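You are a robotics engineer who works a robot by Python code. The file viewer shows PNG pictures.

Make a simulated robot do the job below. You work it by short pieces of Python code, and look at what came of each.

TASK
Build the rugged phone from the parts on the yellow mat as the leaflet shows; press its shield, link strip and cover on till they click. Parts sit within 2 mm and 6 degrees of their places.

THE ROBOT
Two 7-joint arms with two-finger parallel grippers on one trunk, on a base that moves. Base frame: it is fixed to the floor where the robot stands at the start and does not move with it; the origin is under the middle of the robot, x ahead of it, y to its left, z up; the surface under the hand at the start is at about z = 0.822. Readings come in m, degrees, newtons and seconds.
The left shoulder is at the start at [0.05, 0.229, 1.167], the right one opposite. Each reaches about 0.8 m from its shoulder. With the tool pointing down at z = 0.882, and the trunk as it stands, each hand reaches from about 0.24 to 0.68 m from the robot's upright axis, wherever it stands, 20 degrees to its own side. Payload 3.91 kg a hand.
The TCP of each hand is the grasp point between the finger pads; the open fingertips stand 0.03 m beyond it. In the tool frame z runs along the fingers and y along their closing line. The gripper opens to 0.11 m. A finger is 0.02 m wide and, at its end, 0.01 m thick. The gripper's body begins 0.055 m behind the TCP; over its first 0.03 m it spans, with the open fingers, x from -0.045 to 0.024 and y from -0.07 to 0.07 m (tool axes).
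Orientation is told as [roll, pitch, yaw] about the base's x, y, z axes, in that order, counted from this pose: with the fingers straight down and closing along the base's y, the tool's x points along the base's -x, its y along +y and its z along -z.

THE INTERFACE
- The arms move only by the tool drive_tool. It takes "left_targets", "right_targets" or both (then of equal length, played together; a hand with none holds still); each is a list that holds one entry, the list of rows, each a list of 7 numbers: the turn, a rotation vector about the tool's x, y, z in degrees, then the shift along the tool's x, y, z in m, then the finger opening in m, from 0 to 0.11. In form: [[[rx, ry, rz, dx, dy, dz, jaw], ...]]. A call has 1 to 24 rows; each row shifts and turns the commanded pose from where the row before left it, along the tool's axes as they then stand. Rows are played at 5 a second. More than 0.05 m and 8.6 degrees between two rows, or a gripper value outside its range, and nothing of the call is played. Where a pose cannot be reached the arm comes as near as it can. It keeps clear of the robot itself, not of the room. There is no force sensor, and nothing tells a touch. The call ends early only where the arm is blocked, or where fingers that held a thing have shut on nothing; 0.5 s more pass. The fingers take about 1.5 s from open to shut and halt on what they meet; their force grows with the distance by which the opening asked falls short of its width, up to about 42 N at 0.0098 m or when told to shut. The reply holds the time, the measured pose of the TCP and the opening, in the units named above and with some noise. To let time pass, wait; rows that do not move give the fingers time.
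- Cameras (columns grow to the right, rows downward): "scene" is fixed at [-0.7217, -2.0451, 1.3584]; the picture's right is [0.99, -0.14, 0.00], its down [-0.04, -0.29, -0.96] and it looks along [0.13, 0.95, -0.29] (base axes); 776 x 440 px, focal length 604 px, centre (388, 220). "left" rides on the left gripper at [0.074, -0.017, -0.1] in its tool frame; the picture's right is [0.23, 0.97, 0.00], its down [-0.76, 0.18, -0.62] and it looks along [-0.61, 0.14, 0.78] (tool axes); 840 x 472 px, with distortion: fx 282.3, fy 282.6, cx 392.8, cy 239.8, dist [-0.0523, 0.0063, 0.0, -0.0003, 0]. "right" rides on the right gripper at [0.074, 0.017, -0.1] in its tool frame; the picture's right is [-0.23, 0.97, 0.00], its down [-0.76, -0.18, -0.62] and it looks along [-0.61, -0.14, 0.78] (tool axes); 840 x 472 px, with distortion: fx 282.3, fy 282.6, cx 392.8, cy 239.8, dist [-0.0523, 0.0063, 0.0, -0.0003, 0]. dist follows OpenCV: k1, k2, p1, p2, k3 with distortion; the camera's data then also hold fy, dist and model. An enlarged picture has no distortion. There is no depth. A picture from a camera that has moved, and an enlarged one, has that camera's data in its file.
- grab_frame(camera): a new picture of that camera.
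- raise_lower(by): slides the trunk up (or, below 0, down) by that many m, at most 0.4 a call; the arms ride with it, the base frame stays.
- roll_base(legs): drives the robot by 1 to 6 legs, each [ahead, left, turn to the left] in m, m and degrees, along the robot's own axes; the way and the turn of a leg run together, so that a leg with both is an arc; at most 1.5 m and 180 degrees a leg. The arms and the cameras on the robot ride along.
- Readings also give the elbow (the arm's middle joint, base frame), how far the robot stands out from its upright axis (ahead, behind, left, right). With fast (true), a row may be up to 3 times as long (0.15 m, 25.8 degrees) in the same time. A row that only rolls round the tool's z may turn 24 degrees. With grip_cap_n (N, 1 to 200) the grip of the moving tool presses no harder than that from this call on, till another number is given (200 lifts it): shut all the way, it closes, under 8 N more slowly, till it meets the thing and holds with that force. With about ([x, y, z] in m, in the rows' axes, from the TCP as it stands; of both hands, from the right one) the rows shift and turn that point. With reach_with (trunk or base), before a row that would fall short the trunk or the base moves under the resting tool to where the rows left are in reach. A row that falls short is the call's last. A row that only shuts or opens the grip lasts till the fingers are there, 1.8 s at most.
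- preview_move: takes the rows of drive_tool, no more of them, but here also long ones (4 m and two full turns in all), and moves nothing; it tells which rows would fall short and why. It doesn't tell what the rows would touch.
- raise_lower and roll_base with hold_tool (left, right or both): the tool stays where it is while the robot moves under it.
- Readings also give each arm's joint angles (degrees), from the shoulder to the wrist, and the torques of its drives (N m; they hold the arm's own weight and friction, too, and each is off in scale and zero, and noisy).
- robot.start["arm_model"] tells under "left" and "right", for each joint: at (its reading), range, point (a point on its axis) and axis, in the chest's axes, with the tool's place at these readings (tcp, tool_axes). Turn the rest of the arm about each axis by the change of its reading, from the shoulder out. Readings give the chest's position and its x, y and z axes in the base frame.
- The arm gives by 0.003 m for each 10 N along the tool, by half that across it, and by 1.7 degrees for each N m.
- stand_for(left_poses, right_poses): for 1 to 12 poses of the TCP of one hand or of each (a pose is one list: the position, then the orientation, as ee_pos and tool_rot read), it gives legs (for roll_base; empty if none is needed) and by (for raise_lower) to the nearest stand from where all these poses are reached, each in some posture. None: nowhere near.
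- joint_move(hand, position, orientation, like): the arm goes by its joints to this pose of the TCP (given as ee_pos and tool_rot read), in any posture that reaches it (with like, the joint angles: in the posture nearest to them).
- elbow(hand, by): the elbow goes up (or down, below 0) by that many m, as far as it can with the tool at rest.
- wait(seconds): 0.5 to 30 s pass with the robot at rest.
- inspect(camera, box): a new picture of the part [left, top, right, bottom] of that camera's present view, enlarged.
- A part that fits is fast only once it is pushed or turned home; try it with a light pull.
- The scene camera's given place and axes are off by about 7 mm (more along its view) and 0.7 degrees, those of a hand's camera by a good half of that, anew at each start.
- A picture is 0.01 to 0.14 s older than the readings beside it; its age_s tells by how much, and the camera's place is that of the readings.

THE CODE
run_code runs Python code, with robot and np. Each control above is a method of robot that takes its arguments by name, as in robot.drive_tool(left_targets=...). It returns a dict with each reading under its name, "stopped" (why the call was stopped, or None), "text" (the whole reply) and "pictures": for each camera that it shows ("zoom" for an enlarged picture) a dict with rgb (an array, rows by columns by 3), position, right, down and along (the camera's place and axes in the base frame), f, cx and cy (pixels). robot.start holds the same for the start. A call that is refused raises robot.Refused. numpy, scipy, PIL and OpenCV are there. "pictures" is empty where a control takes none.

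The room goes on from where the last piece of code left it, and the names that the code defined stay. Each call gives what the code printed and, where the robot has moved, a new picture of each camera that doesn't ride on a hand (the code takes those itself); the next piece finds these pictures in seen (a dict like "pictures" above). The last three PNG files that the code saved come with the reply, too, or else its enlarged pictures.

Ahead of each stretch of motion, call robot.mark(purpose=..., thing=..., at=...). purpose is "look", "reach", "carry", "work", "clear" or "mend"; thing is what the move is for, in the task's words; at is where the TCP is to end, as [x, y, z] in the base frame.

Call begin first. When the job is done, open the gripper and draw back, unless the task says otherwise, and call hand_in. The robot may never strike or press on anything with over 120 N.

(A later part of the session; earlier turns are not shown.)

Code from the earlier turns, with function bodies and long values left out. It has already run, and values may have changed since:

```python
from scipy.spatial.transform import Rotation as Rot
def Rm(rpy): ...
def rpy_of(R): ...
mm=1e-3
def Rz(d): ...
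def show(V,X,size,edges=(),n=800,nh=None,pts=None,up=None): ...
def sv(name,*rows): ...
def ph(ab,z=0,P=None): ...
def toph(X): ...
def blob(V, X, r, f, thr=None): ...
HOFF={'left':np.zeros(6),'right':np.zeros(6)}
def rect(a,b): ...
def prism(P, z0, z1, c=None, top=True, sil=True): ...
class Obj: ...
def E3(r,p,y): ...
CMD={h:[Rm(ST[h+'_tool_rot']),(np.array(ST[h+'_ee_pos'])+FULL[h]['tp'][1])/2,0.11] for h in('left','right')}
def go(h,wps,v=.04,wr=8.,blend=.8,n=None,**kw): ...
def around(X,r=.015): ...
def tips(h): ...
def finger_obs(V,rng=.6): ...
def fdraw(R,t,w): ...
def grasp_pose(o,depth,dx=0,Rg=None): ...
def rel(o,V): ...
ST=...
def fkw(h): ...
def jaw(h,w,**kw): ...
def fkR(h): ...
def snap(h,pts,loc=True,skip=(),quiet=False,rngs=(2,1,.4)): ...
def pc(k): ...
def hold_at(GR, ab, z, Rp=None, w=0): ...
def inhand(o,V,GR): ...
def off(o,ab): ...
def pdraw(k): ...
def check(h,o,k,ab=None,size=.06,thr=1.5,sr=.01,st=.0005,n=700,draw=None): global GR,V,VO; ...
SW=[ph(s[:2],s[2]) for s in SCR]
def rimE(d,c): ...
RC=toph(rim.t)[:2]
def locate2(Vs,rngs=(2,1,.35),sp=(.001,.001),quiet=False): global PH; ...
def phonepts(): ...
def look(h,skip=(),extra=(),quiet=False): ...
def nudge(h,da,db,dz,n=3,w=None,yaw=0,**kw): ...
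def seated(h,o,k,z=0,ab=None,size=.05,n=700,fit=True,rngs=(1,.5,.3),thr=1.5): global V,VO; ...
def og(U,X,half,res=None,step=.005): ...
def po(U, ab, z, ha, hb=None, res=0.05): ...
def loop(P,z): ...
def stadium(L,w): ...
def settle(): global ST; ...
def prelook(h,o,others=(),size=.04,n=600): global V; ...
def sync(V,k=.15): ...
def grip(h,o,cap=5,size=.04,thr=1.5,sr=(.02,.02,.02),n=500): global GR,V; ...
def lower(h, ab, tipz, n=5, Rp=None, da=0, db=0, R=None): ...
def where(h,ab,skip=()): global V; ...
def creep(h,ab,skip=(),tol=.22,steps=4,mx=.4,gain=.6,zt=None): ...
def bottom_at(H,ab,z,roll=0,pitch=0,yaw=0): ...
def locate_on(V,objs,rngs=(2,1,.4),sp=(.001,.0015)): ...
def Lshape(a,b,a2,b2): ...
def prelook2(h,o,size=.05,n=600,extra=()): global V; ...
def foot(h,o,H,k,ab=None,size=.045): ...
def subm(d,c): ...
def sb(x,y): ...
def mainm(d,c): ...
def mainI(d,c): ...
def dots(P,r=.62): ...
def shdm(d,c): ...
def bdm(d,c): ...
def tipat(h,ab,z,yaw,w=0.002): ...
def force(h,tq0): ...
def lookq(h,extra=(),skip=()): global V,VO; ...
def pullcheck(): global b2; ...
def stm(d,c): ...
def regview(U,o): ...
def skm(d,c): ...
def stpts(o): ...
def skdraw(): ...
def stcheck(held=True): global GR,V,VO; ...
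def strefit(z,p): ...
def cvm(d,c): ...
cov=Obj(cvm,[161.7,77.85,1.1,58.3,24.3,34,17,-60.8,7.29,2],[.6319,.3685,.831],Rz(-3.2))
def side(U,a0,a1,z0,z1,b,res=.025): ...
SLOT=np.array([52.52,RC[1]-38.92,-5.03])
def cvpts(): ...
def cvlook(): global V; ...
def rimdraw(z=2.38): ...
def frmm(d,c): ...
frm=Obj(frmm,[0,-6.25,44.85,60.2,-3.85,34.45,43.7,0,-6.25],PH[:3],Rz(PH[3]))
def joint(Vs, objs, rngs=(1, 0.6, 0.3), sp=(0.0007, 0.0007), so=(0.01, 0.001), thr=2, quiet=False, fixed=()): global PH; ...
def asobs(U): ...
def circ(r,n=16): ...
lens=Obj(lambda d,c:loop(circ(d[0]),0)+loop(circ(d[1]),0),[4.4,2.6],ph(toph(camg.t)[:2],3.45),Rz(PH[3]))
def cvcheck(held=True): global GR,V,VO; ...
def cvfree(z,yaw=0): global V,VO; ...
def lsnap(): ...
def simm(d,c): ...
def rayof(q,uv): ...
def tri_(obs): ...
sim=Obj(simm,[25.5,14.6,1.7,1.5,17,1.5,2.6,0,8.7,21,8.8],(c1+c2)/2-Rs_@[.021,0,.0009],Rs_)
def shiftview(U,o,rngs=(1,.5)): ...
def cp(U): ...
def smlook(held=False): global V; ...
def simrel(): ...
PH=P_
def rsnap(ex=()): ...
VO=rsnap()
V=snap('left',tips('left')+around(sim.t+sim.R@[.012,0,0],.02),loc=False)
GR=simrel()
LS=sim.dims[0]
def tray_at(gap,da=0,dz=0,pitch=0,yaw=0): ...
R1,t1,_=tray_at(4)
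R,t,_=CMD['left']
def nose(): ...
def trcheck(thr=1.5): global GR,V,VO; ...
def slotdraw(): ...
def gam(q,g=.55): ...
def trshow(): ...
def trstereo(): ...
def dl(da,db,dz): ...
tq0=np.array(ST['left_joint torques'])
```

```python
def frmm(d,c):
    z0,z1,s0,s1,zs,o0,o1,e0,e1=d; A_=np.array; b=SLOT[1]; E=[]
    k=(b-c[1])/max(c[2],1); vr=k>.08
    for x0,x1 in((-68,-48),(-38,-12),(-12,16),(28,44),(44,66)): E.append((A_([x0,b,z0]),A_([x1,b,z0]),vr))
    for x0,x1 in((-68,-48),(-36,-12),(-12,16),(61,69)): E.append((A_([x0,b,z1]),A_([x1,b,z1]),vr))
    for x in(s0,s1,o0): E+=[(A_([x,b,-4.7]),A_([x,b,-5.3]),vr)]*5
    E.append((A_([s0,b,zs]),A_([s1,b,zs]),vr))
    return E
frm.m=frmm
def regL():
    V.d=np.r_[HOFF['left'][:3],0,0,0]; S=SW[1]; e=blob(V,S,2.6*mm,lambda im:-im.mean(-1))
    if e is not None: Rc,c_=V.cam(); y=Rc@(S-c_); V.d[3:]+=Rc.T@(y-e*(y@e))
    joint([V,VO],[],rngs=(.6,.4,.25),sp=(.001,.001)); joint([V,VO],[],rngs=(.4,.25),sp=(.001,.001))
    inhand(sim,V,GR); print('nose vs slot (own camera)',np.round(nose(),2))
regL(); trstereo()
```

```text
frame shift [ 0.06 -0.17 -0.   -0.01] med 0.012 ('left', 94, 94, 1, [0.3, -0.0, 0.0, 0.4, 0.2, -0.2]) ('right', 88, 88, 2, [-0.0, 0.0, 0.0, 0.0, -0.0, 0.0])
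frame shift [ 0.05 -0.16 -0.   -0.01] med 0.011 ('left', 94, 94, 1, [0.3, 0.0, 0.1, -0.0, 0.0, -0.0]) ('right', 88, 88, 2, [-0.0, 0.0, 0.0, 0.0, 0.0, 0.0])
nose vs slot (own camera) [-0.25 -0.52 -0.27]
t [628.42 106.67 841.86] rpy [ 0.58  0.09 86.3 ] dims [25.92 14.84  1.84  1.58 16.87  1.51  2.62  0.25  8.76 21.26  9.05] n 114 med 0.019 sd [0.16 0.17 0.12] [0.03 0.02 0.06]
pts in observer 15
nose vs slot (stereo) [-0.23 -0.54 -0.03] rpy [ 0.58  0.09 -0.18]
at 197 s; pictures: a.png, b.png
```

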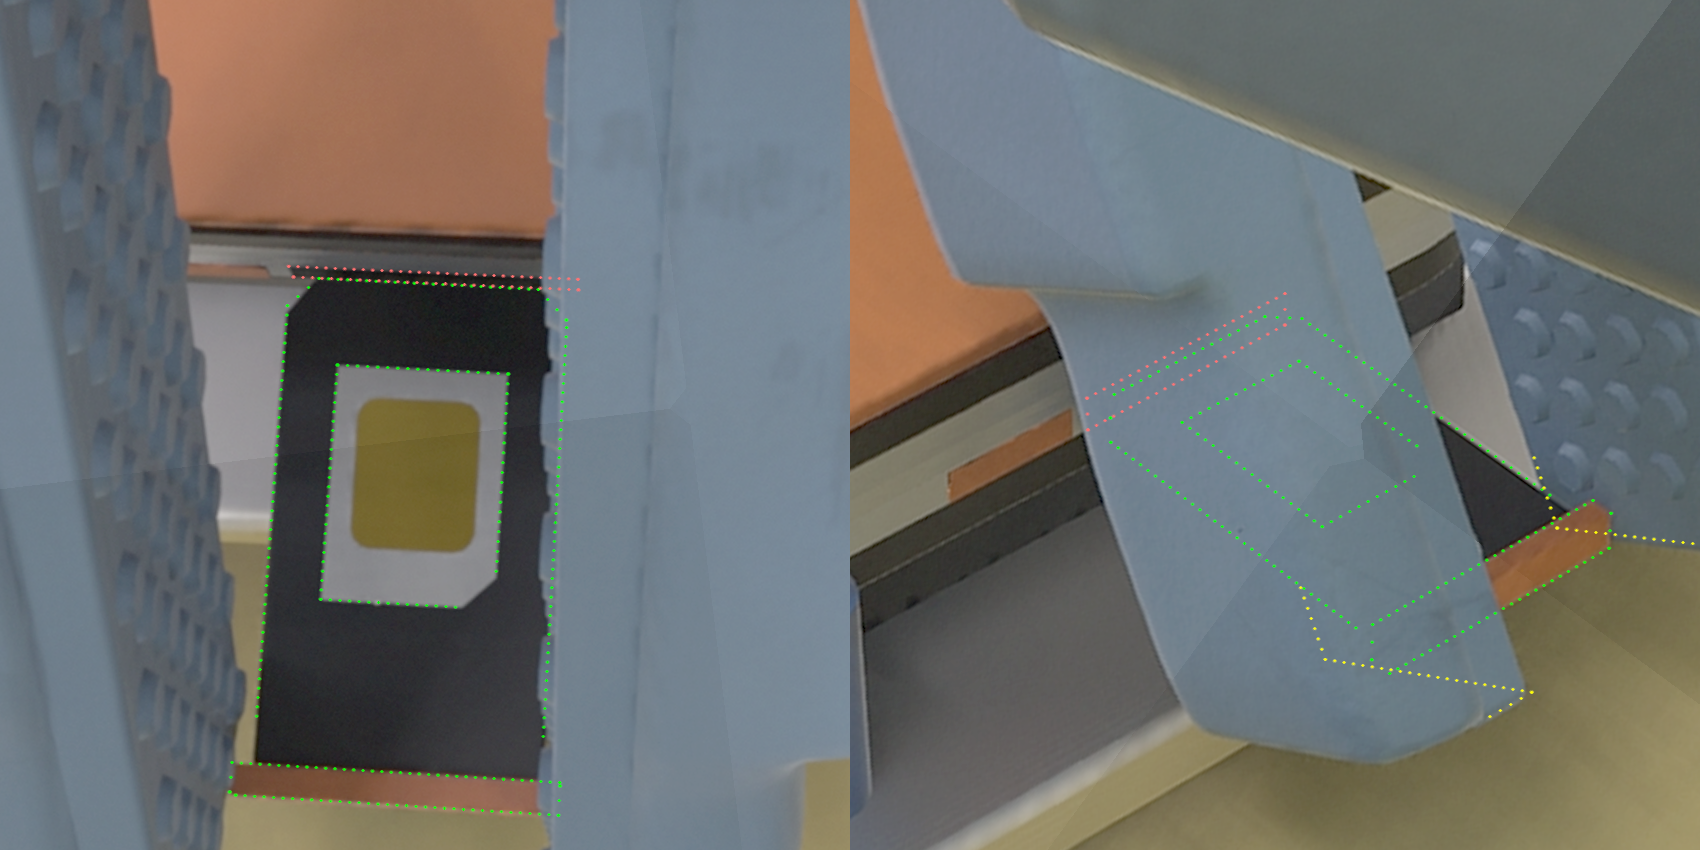

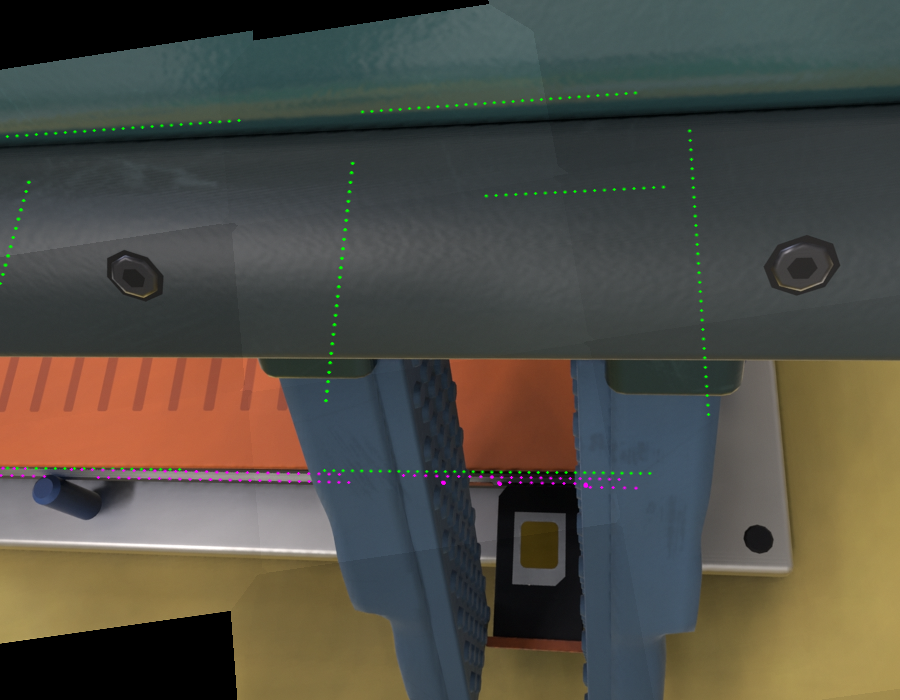

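```python
tq0=np.array(ST['left_joint torques'])
go('left',[dl(.05,3,0)],n=3,blend=0); print(force('left',tq0))
def trcheck():
    global V,VO,GR
    S=ph(SLOT[:2],SLOT[2])
    V=snap('left',tips('left')+around(S,.035)+phonepts()+sum([around(s,.008) for s in SW],[]),loc=False); VO=rsnap(around(S,.04))
    joint([VO],[],fixed=[lens,cov],rngs=(1,.6),quiet=True); regL()
    sim.fit([V],(.8,.4,.25),sr=(.01,.02,.03),st=(.0002,.0002,.0001),thr=1.5,end=.3,quiet=True); GR=simrel()
    print('seen-aim',np.round((V.tool()[1]-CMD['left'][1])*1000,2)); trstereo()
trcheck()
```

```text
left t 198.2 cmd [629.3 119.1 870.4] [-0.4 28.6 85.5] read-cmd [ 0.1 -0.1 -0.5] [-0.6, 28.6, 85.3] w 0.0163 q [70.1, 16.3, -85.1, 79.9, 87.3, -61.7, 144.1] tq [13.74, -0.61, 6.26, 2.15, 0.2, 0.37, 0.01] trunk 0.116
[ 0.2095 -0.204  -0.6679]
frame shift [ 0.14 -0.09 -0.    0.06] med 0.013 ('left', 97, 97, 1, [0.2, -0.1, 0.5, 0.5, 0.2, -0.2]) ('right', 86, 86, 2, [0.1, 0.1, -0.0, 0.0, -0.1, 0.0])
frame shift [ 0.13 -0.09 -0.    0.07] med 0.012 ('left', 97, 97, 1, [0.2, -0.0, 0.2, 0.0, 0.0, -0.0]) ('right', 86, 86, 2, [0.0, 0.0, 0.1, 0.0, -0.0, 0.0])
nose vs slot (own camera) [ 0.24  2.8  -0.11]
cap face centre: fwd 5.30 left 0.11 above real tips 1.14 rpy [  1.07 -28.44   0.79]
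seen-aim [ 0.57  0.21 -0.64]
t [629.28 110.06 842.24] rpy [ 1.12  0.14 86.34] dims [25.92 14.84  1.84  1.58 16.87  1.51  2.62  0.25  8.76 21.26  9.05] n 114 med 0.022 sd [0.16 0.17 0.12] [0.03 0.02 0.05]
pts in observer 16
nose vs slot (stereo) [0.27 2.74 0.33] rpy [ 1.12  0.14 -0.22]
at 198 s; pictures: scene, a.png, b.png
```

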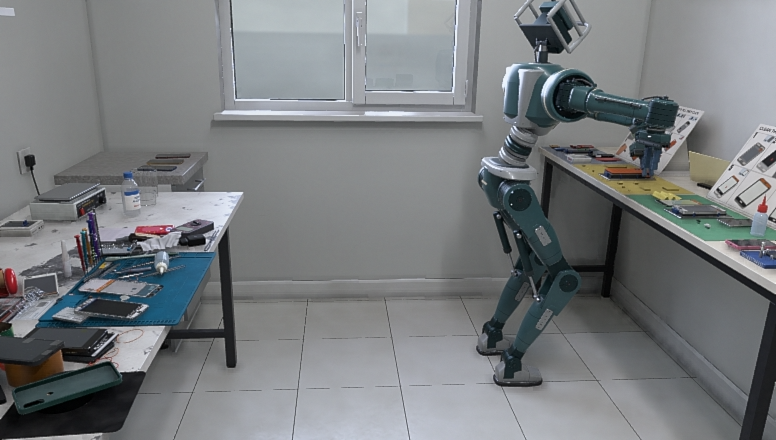

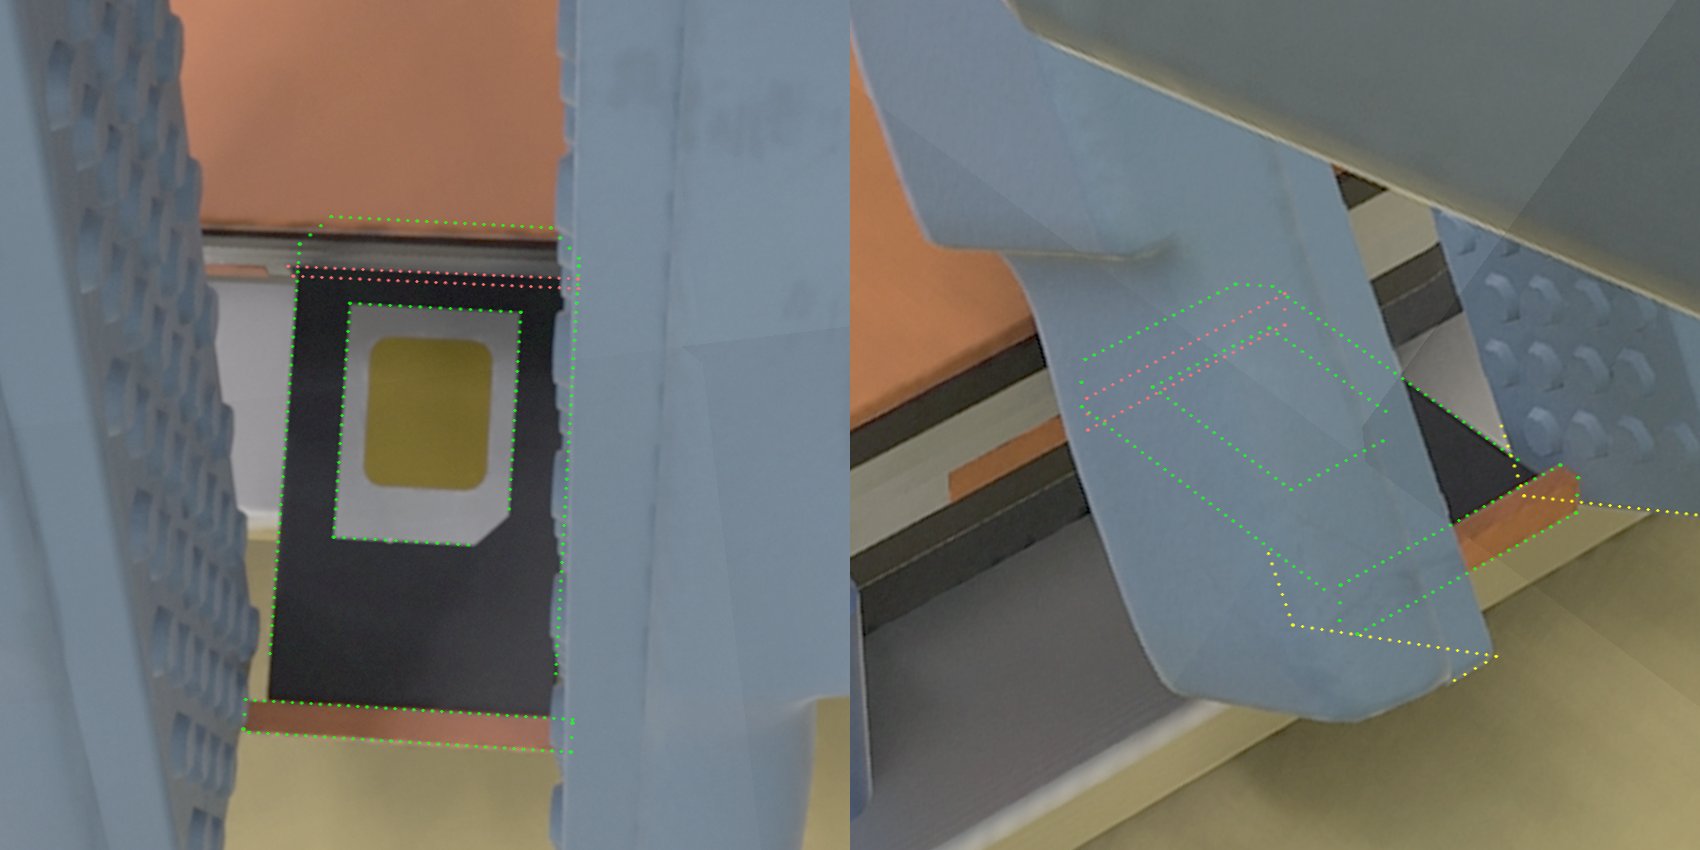

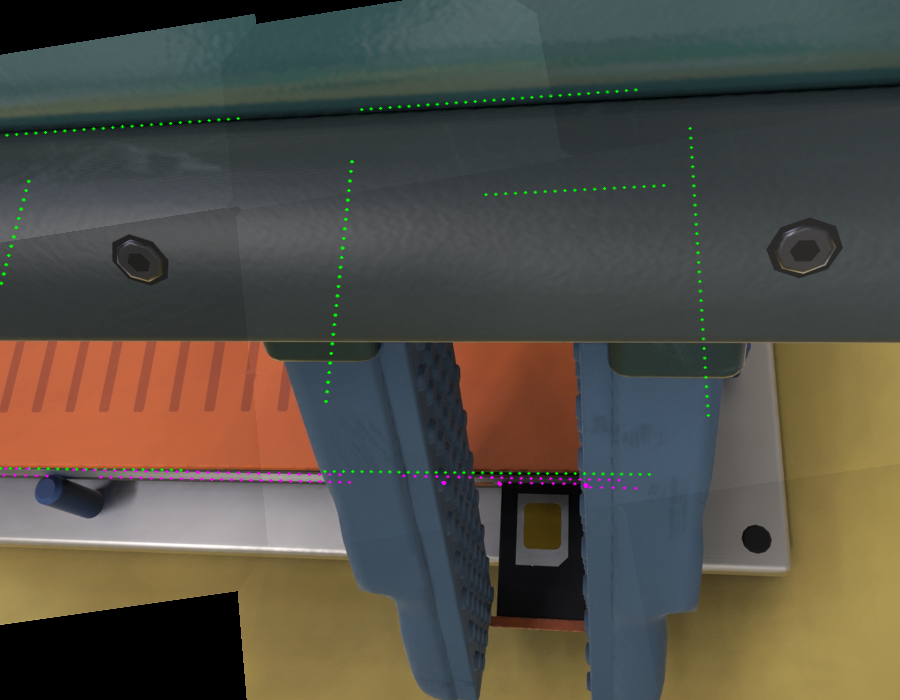

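```python
tq0=np.array(ST['left_joint torques'])
go('left',[dl(-.25,10.5,-.2)],n=6,blend=0); print(force('left',tq0))
trcheck()
```

```text
left t 199.6 cmd [629.7 129.6 870.2] [-0.4 28.6 85.5] read-cmd [-0.6  0.2 -1.5] [-0.6, 28.6, 85.2] w 0.0163 q [69.8, 18.0, -84.8, 81.1, 87.4, -61.8, 143.6] tq [12.48, 0.16, 5.46, 2.13, 0.04, 0.21, -0.03] trunk 0.116
[-0.7548  1.13   -1.8   ]
frame shift [-0.38  0.15 -0.   -0.02] med 0.012 ('left', 87, 87, 2, [-0.0, 0.5, -1.1, 0.1, 0.1, -0.4]) ('right', 100, 100, 2, [0.2, 0.2, -0.1, -0.0, 0.0, -0.1])
frame shift [-0.39  0.14 -0.   -0.03] med 0.01 ('left', 87, 87, 2, [0.0, 0.2, -0.2, 0.0, -0.0, -0.0]) ('right', 100, 100, 2, [0.2, 0.1, -0.0, 0.0, 0.0, -0.0])
nose vs slot (own camera) [-0.22 12.59 -1.06]
cap face centre: fwd 5.27 left 0.15 above real tips 1.13 rpy [  1.21 -28.44   0.59]
seen-aim [-0.23 -0.28 -1.25]
t [628.83 119.97 841.73] rpy [ 1.2   0.22 86.13] dims [25.92 14.84  1.84  1.58 16.87  1.51  2.62  0.25  8.76 21.26  9.05] n 78 med 0.022 sd [0.17 0.17 0.15] [0.04 0.02 0.05]
pts in observer 15
nose vs slot (stereo) [-0.1  12.49 -0.22] rpy [ 1.2   0.22 -0.33]
at 200 s; pictures: scene, a.png, b.png
```

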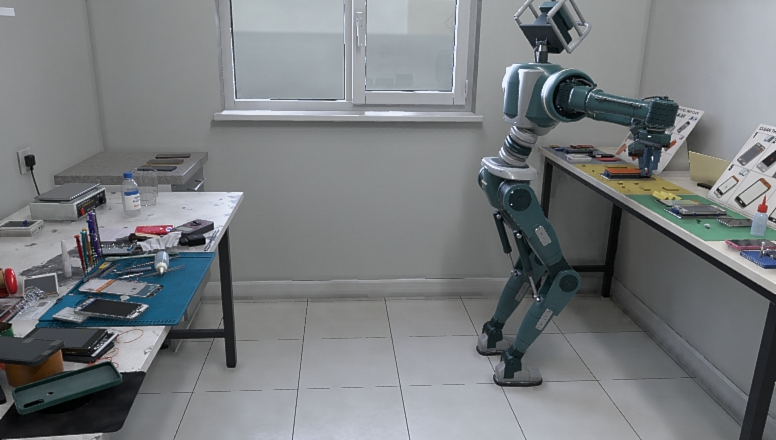

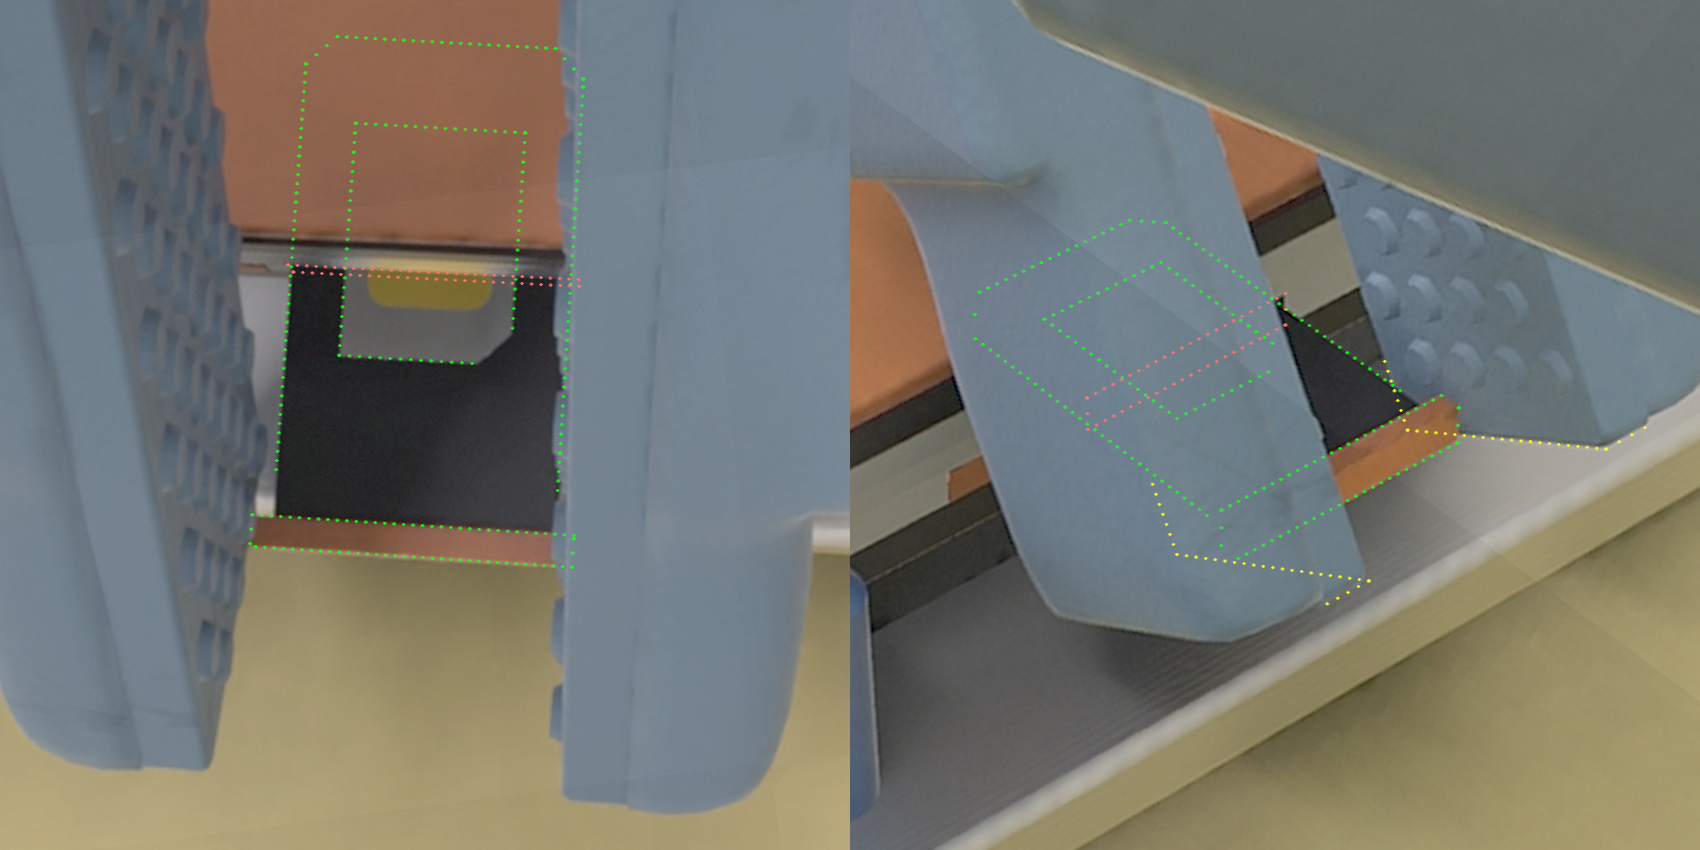

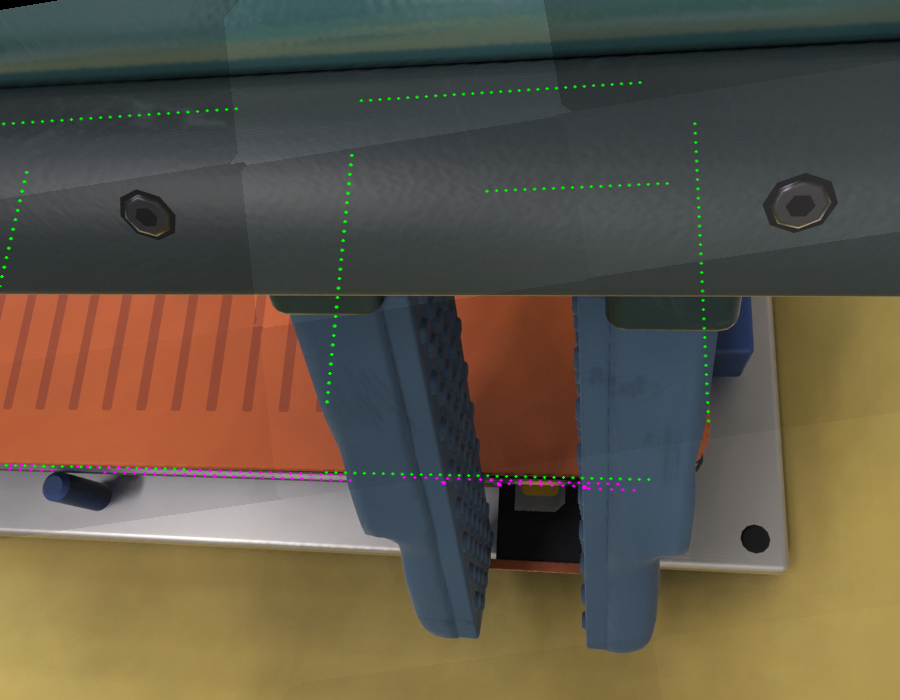

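```python
def pushpose(g,z,p,w):
    R=Rm([0,p,PH[3]+90]); return (R,ph([SLOT[0],SLOT[1]-g],z)-R@[-.0098,0,.0303],w)
PP=pushpose(20,-8,-4,.002)
robot.mark(purpose='clear',thing='SIM tray',at=list(map(float,PP[1])))
jaw('left',.024)
go('left',[pushpose(21,-8,18,.024)+(.005,),pushpose(21,-8,6,.012),PP],blend=.3)
def trfree(ins):
    global V,VO
    S=ph(SLOT[:2],SLOT[2])
    V=snap('left',tips('left')+around(S,.035)+phonepts()+sum([around(s,.008) for s in SW],[]),loc=False); VO=rsnap(around(S,.04))
    joint([VO],[],fixed=[lens,cov],rngs=(1,.6),quiet=True)
    e=blob(V,SW[1],2.6*mm,lambda im:-im.mean(-1))
    if e is not None: Rc,c_=V.cam(); y=Rc@(SW[1]-c_); V.d[3:]+=Rc.T@(y-e*(y@e))
    joint([V,VO],[],fixed=[cov],rngs=(1,.6,.4,.25),sp=(.001,.001))
    R,t=V.tool(); print('finger corner vs slot',np.round(toph(t+R@[-.0098,0,.0303])-SLOT,2))
    sim.R=Rz(PH[3]+90); sim.t=ph([SLOT[0],SLOT[1]-LS+ins],SLOT[2]-.3); trshow()
trfree(12.5)
```

```text
left t 200.3 cmd [629.7 129.6 870.2] [-0.4 28.6 85.5] read-cmd [-0.   0.6 -1.3] [-0.6, 28.6, 85.3] w 0.0243 q [69.7, 18.1, -84.8, 81.2, 87.3, -61.8, 143.6] tq [14.26, -0.35, 6.15, 2.27, 0.26, 0.36, 0.05] trunk 0.116
left t 202.4 cmd [627.9 101.5 868.4] [ 0.  -4.  86.5] read-cmd [-1.2 -0.7 -0.4] [-0.1, -3.9, 86.3] w 0.0009 q [79.8, -4.3, -96.5, 63.7, 81.5, -84.0, 155.6] tq [14.64, -0.96, 5.35, 1.07, -0.09, -0.02, 0.07] trunk 0.116
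frame shift [-0.26  0.18 -0.   -0.03] med 0.022 ('left', 114, 114, 2, [0.1, 0.4, 0.1, -0.0, 0.1, -0.1]) ('right', 224, 224, 2, [0.1, 0.0, 0.0, 0.0, -0.0, -0.0])
finger corner vs slot [ -1.03 -19.82  -3.53]
at 202 s; pictures: scene, a.png, b.png
```

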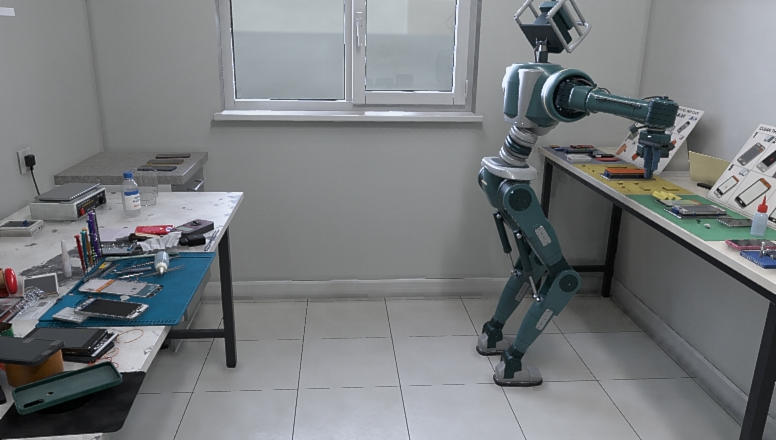

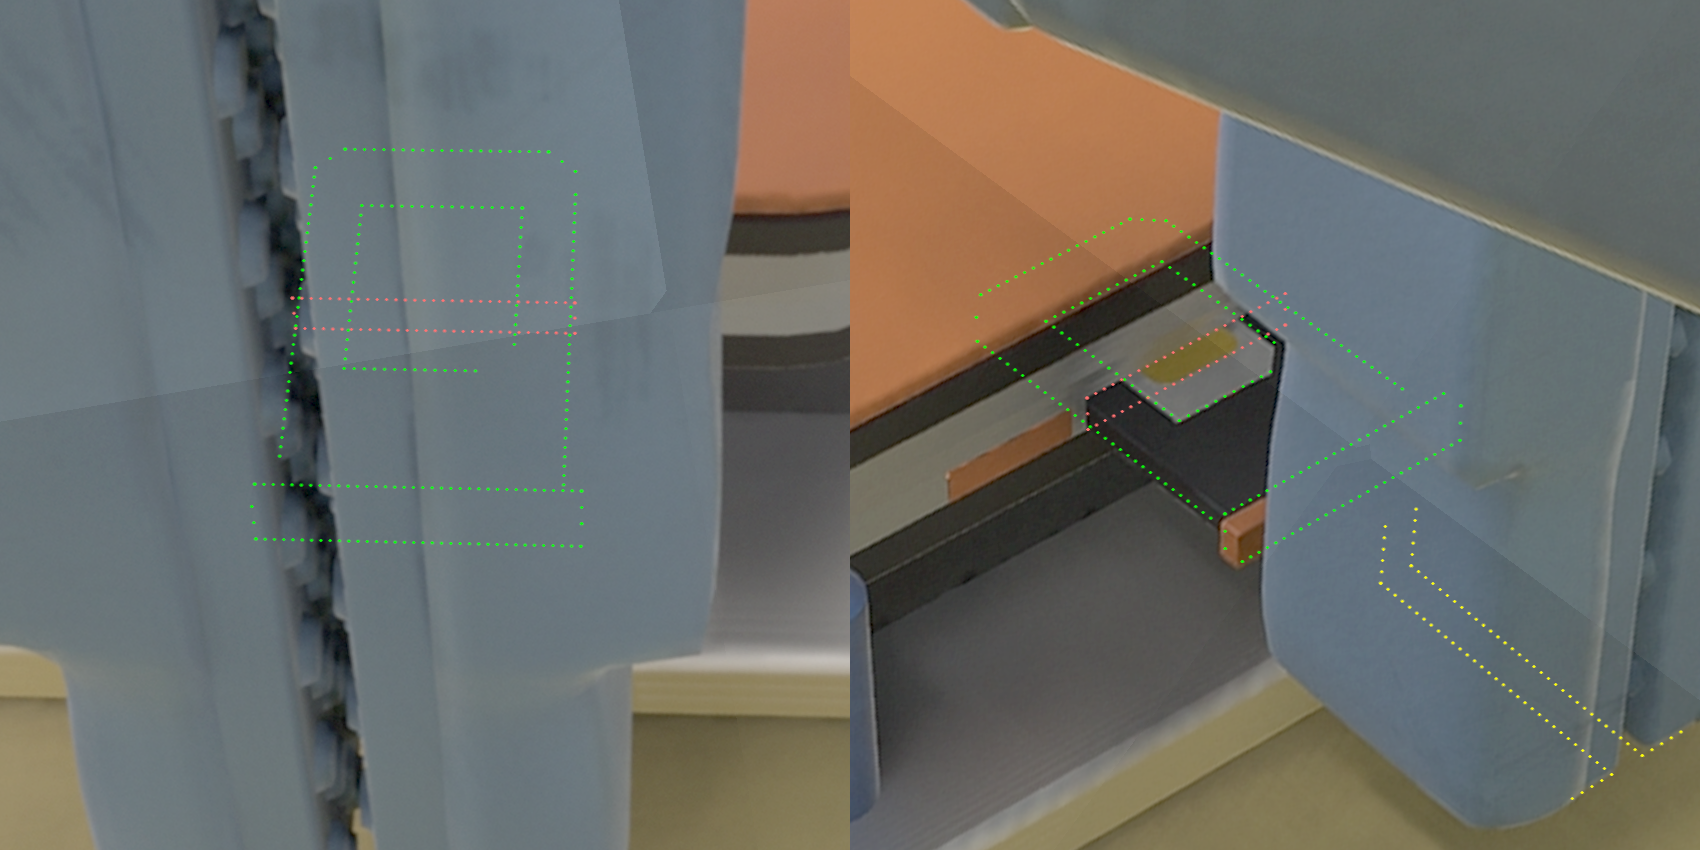

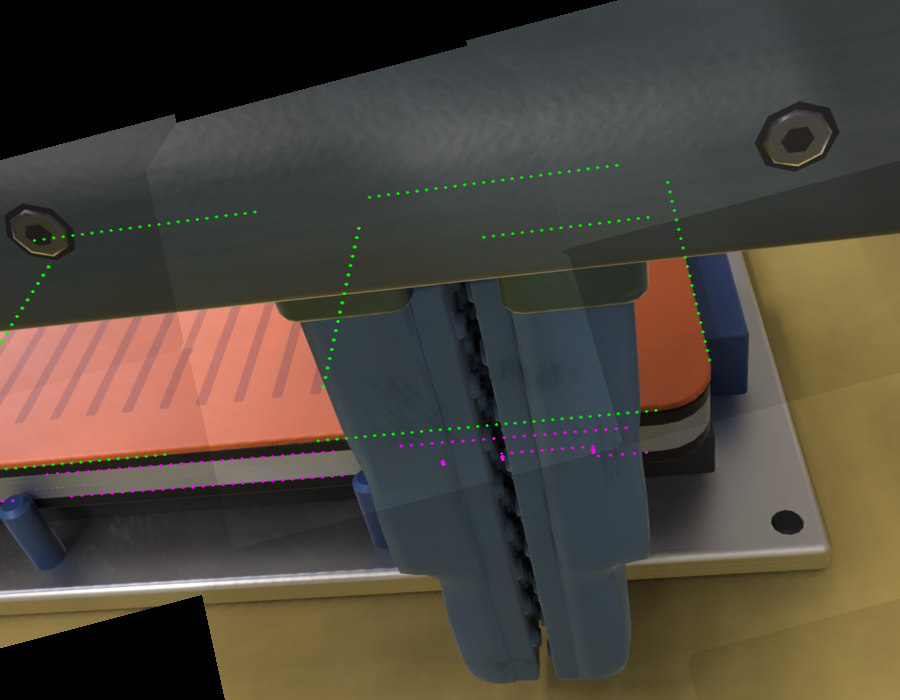

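```python
tq0=np.array(ST['left_joint torques'])
robot.mark(purpose='work',thing='SIM tray',at=list(map(float,pushpose(1.4,-7.7,-4,0)[1])))
go('left',[pushpose(15,-7.6,-4,.002)+(.004,),pushpose(-2,-7.6,-4,.002)+(.0025,)],blend=0); print(force('left',tq0))
trfree(25.9)
```

```text
left t 204.8 cmd [629.4 123.5 868.8] [ 0.  -4.  86.5] read-cmd [-1.8 -3.7 -1.5] [-0.2, -3.5, 86.2] w 0.0 q [80.5, -0.4, -97.5, 68.0, 82.3, -82.7, 155.9] tq [13.93, 1.88, 4.0, 0.47, -0.28, -1.24, 0.02] trunk 0.116
[-1.109   6.0235 -0.3742]
frame shift [-0.15  0.8  -0.    0.31] med 0.031 ('left', 143, 143, 2, [1.3, -0.0, 0.5, -0.1, 0.4, -0.6]) ('right', 185, 185, 2, [0.4, -0.1, -0.3, -0.0, 0.1, -0.3])
finger corner vs slot [-1.57 -1.35 -4.58]
at 205 s; pictures: scene, a.png, b.png
```

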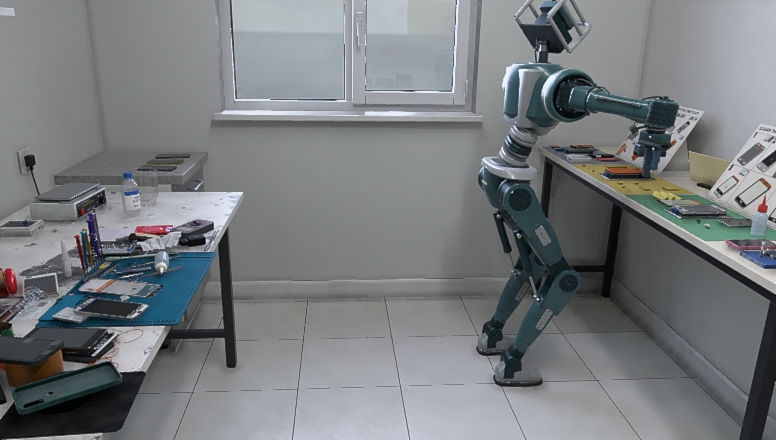

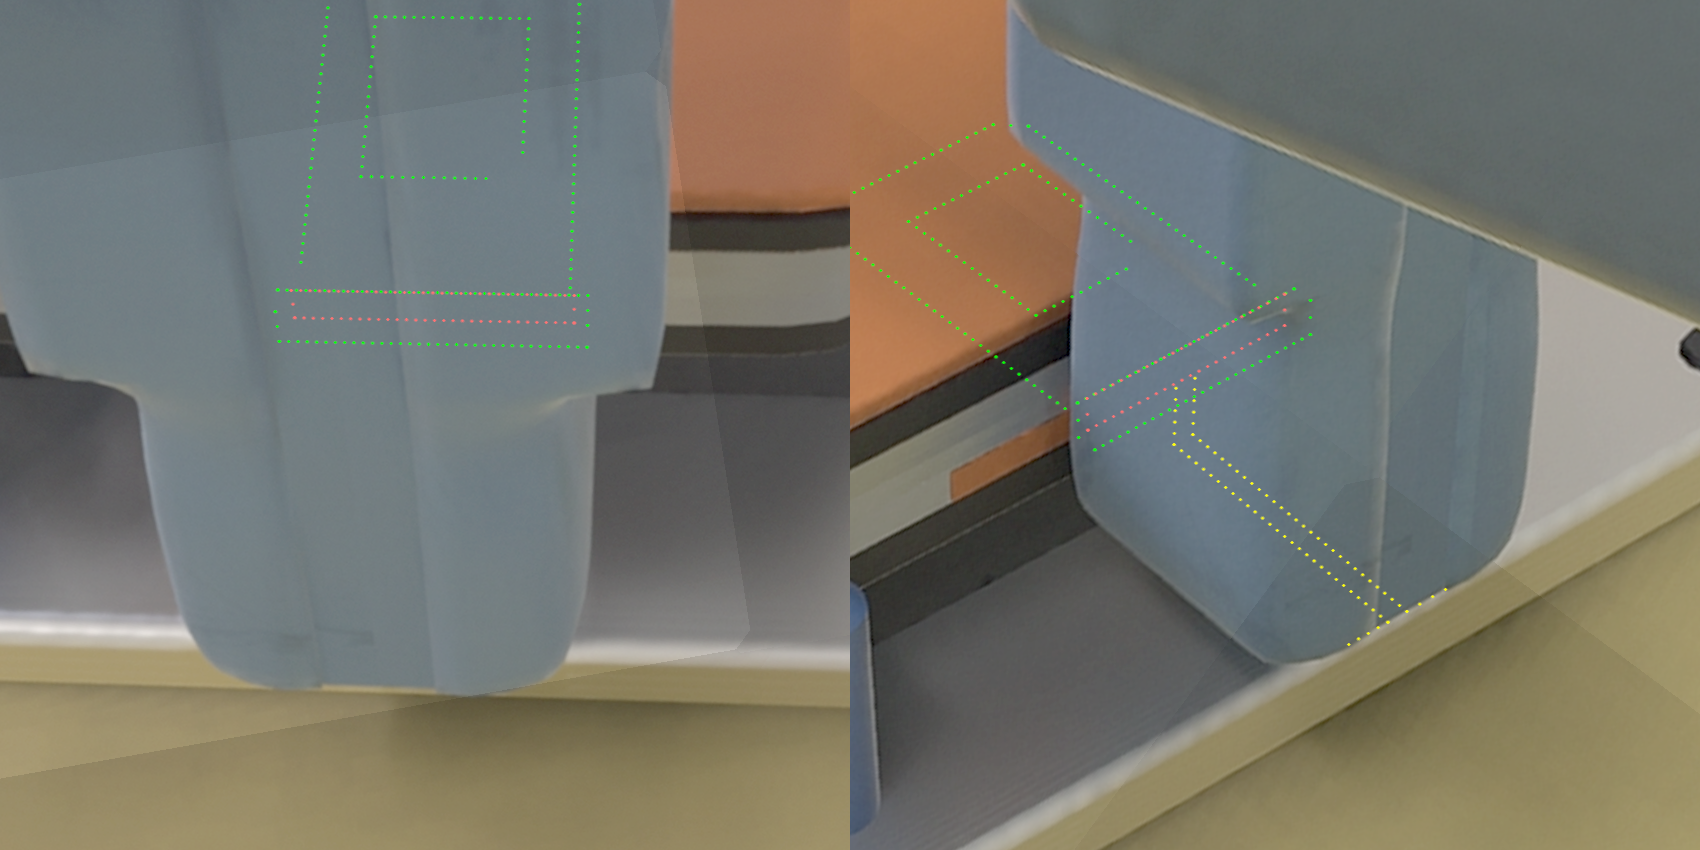

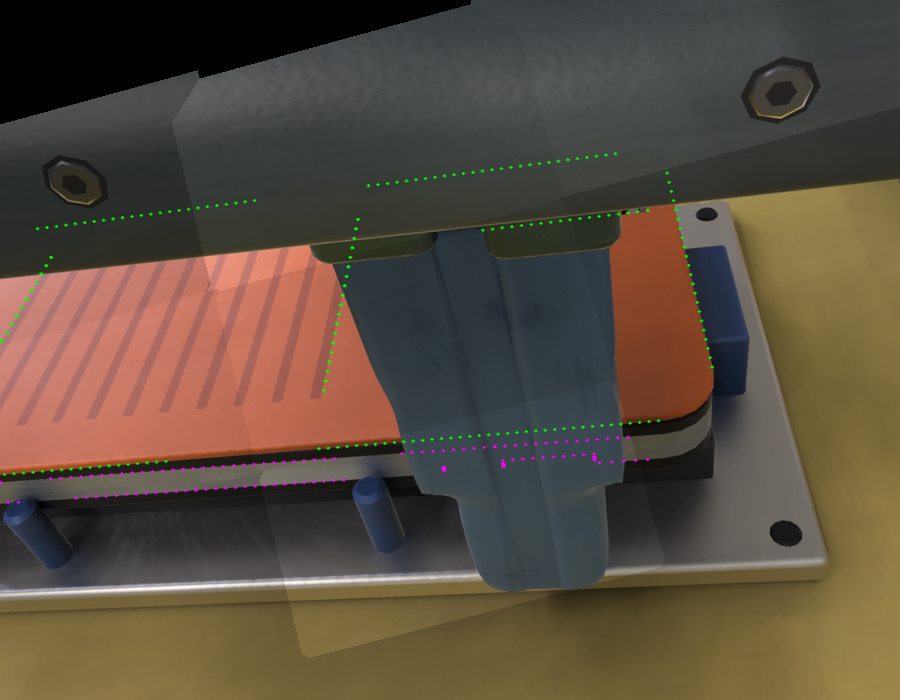

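```python
PF=pushpose(16,62,0,.07)
robot.mark(purpose='clear',thing='SIM tray',at=list(map(float,PF[1])))
go('left',[pushpose(7,-7.6,-4,.002)+(.005,),pushpose(14,5,-3,.02)+(.012,),PF+(.025,)],blend=.4,grip_cap_n=200)
trfree(25.9)
capo=Obj(lambda d,c:[(a,b,k and not(a[0]==0 and b[0]==0 and a[2]<0 and b[2]<0)) for a,b,k in prism(rect(1.5,16.87)+[-.75,0],-1.06,1.56,c,top=False)],[0],sim.t,sim.R)
capo.fit([V,VO],(.7,.4,.25),sr=(.005,.005,.01),st=(.001,)*3,thr=2,end=.3); print('cap inner face vs slot',np.round(toph(capo.t)-SLOT,2))
c2=Obj(cvm,cov.dims,cov.t,cov.R); joint([V,VO],[c2],fixed=[lens]); off(c2,RC)
S=ph(SLOT[:2],SLOT[2])
sv('a.png',[gam(show(V,S,.04,[],800,500,up=(0,1,0)),.7),gam(show(VO,S,.04,[],800,500),.7)],[show(VO,cov.t,.2,[],1600,900)])
sv('b.png',[robot.grab_frame(camera='left')['pictures']['left'],robot.grab_frame(camera='right')['pictures']['right']])
```

```text
left t 206.7 cmd [628.9 108.5 939.2] [ 0.   0.  86.8] read-cmd [-0.7  1.3 -3. ] [-0.1, 0.0, 86.7] w 0.0701 q [85.3, 0.7, -91.0, 70.9, 85.8, -87.5, 156.9] tq [14.39, -0.79, 5.83, 0.61, 0.06, -0.07, 0.12] trunk 0.116
frame shift [-0.24  0.14 -0.    0.45] med 0.018 ('left', 236, 236, 3, [1.5, -0.6, 0.4, 0.0, 0.0, -0.5]) ('right', 271, 271, 2, [0.3, 0.1, -0.0, -0.0, -0.1, -0.0])
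finger corner vs slot [ -0.07 -14.48  63.65]
t [629.97 133.73 841.78] rpy [ 0.06  0.01 86.99] dims [0.] n 79 med 0.013 sd [0.28 0.24 0.22] [0.04 0.04 0.06]
cap inner face vs slot [-0.44 -0.06 -0.07]
frame shift [-0.16  0.11 -0.    0.46] med 0.021 ('left', 155, 269, 3, [0.7, -0.2, -0.0, -0.0, -0.0, -0.1]) ('right', 141, 273, 2, [0.2, 0.0, -0.1, -0.0, 0.0, -0.1])
part vs place: da -0.04 db -0.18  z 3.78 rpy [ 0.14 -0.04  0.47]
at 207 s; pictures: scene, a.png, b.png
```

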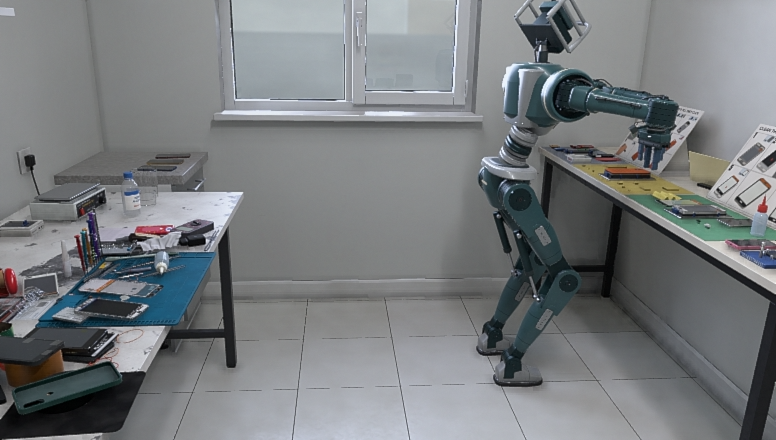

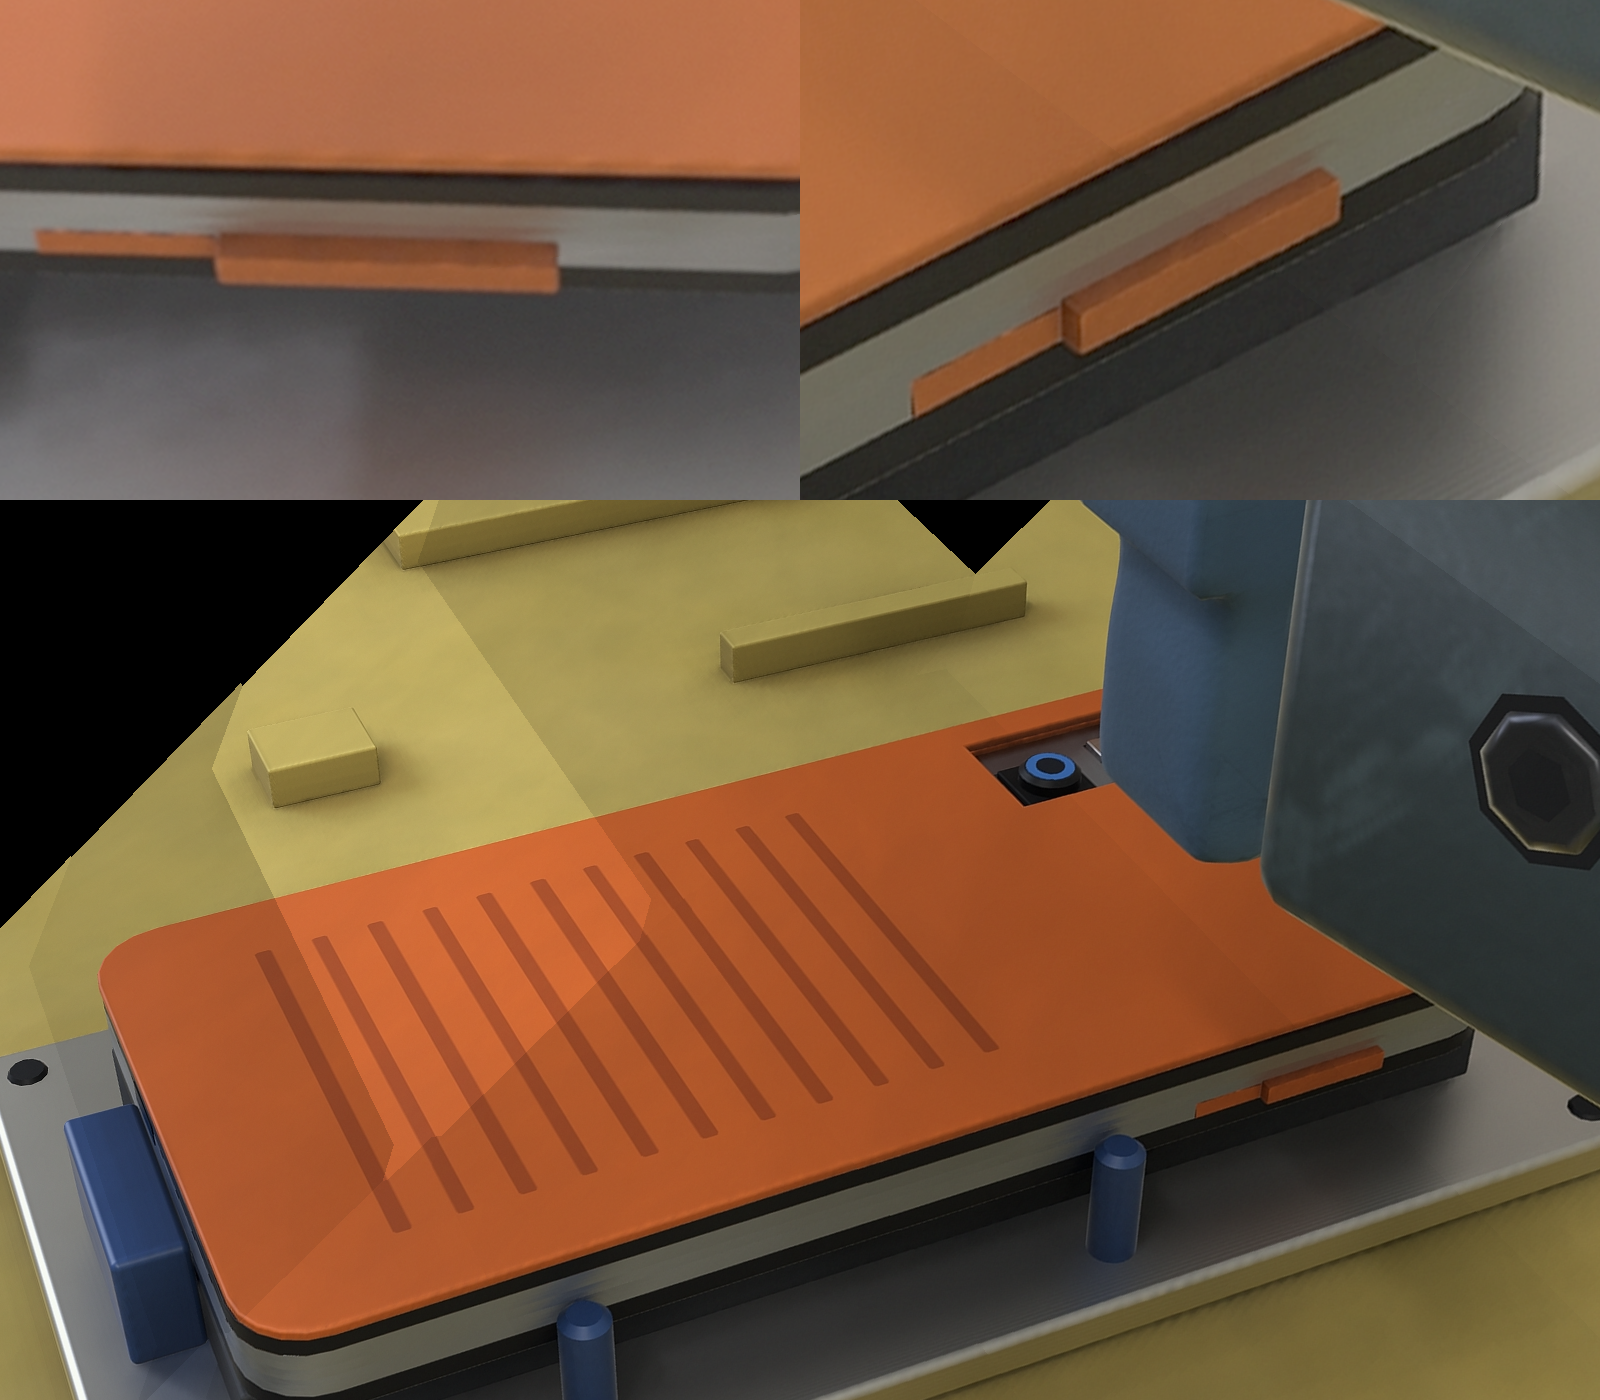

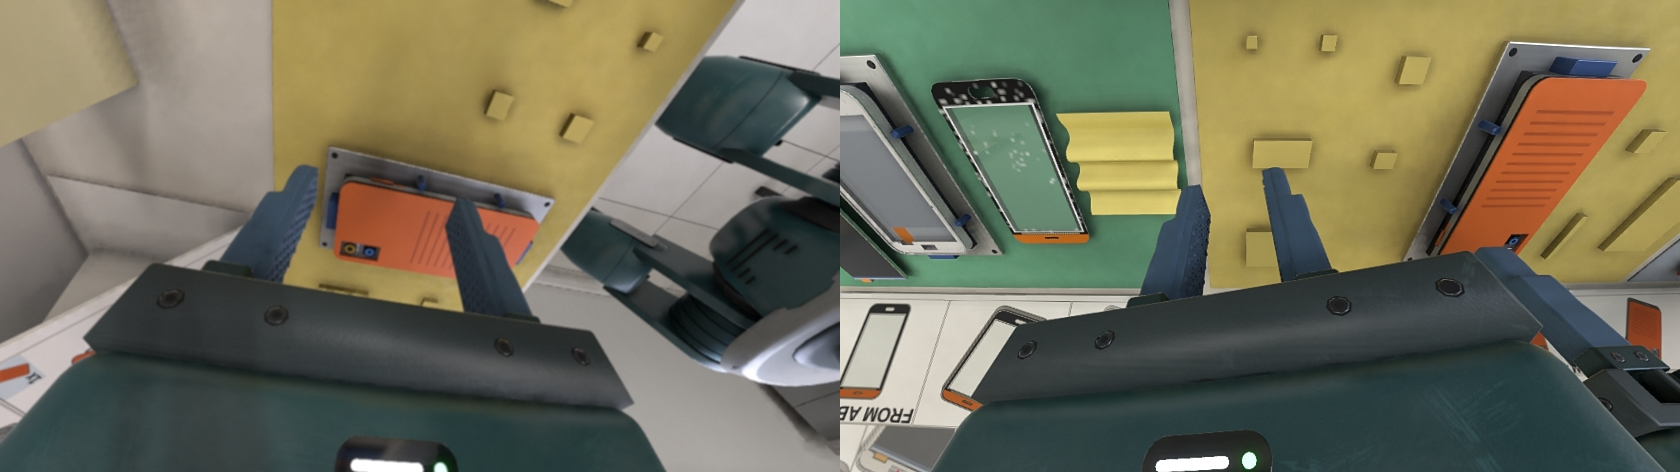

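```python
R,t,w=CMD['left']; tE=t+[-.005,.02,.07]
robot.mark(purpose='clear',thing='phone',at=list(map(float,tE)))
go('left',[(R,tE,w)],v=.025,blend=0)
V=snap('left',phonepts(),loc=False); VO=rsnap()
sv('a.png',[show(V,cov.t,.2,[],850,600,up=(0,1,0)),show(VO,cov.t,.2,[],850,600)])
```

```text
left t 207.9 cmd [ 623.9  128.5 1009.2] [ 0.   0.  86.8] read-cmd [ 1.4  2.3 -3.2] [-0.1, -0.1, 86.7] w 0.0701 q [92.3, 5.1, -87.2, 76.3, 91.4, -93.5, 157.9] tq [14.36, 0.34, 5.87, 0.0, 0.05, -0.07, 0.06] trunk 0.116
at 208 s; pictures: scene, a.png
```

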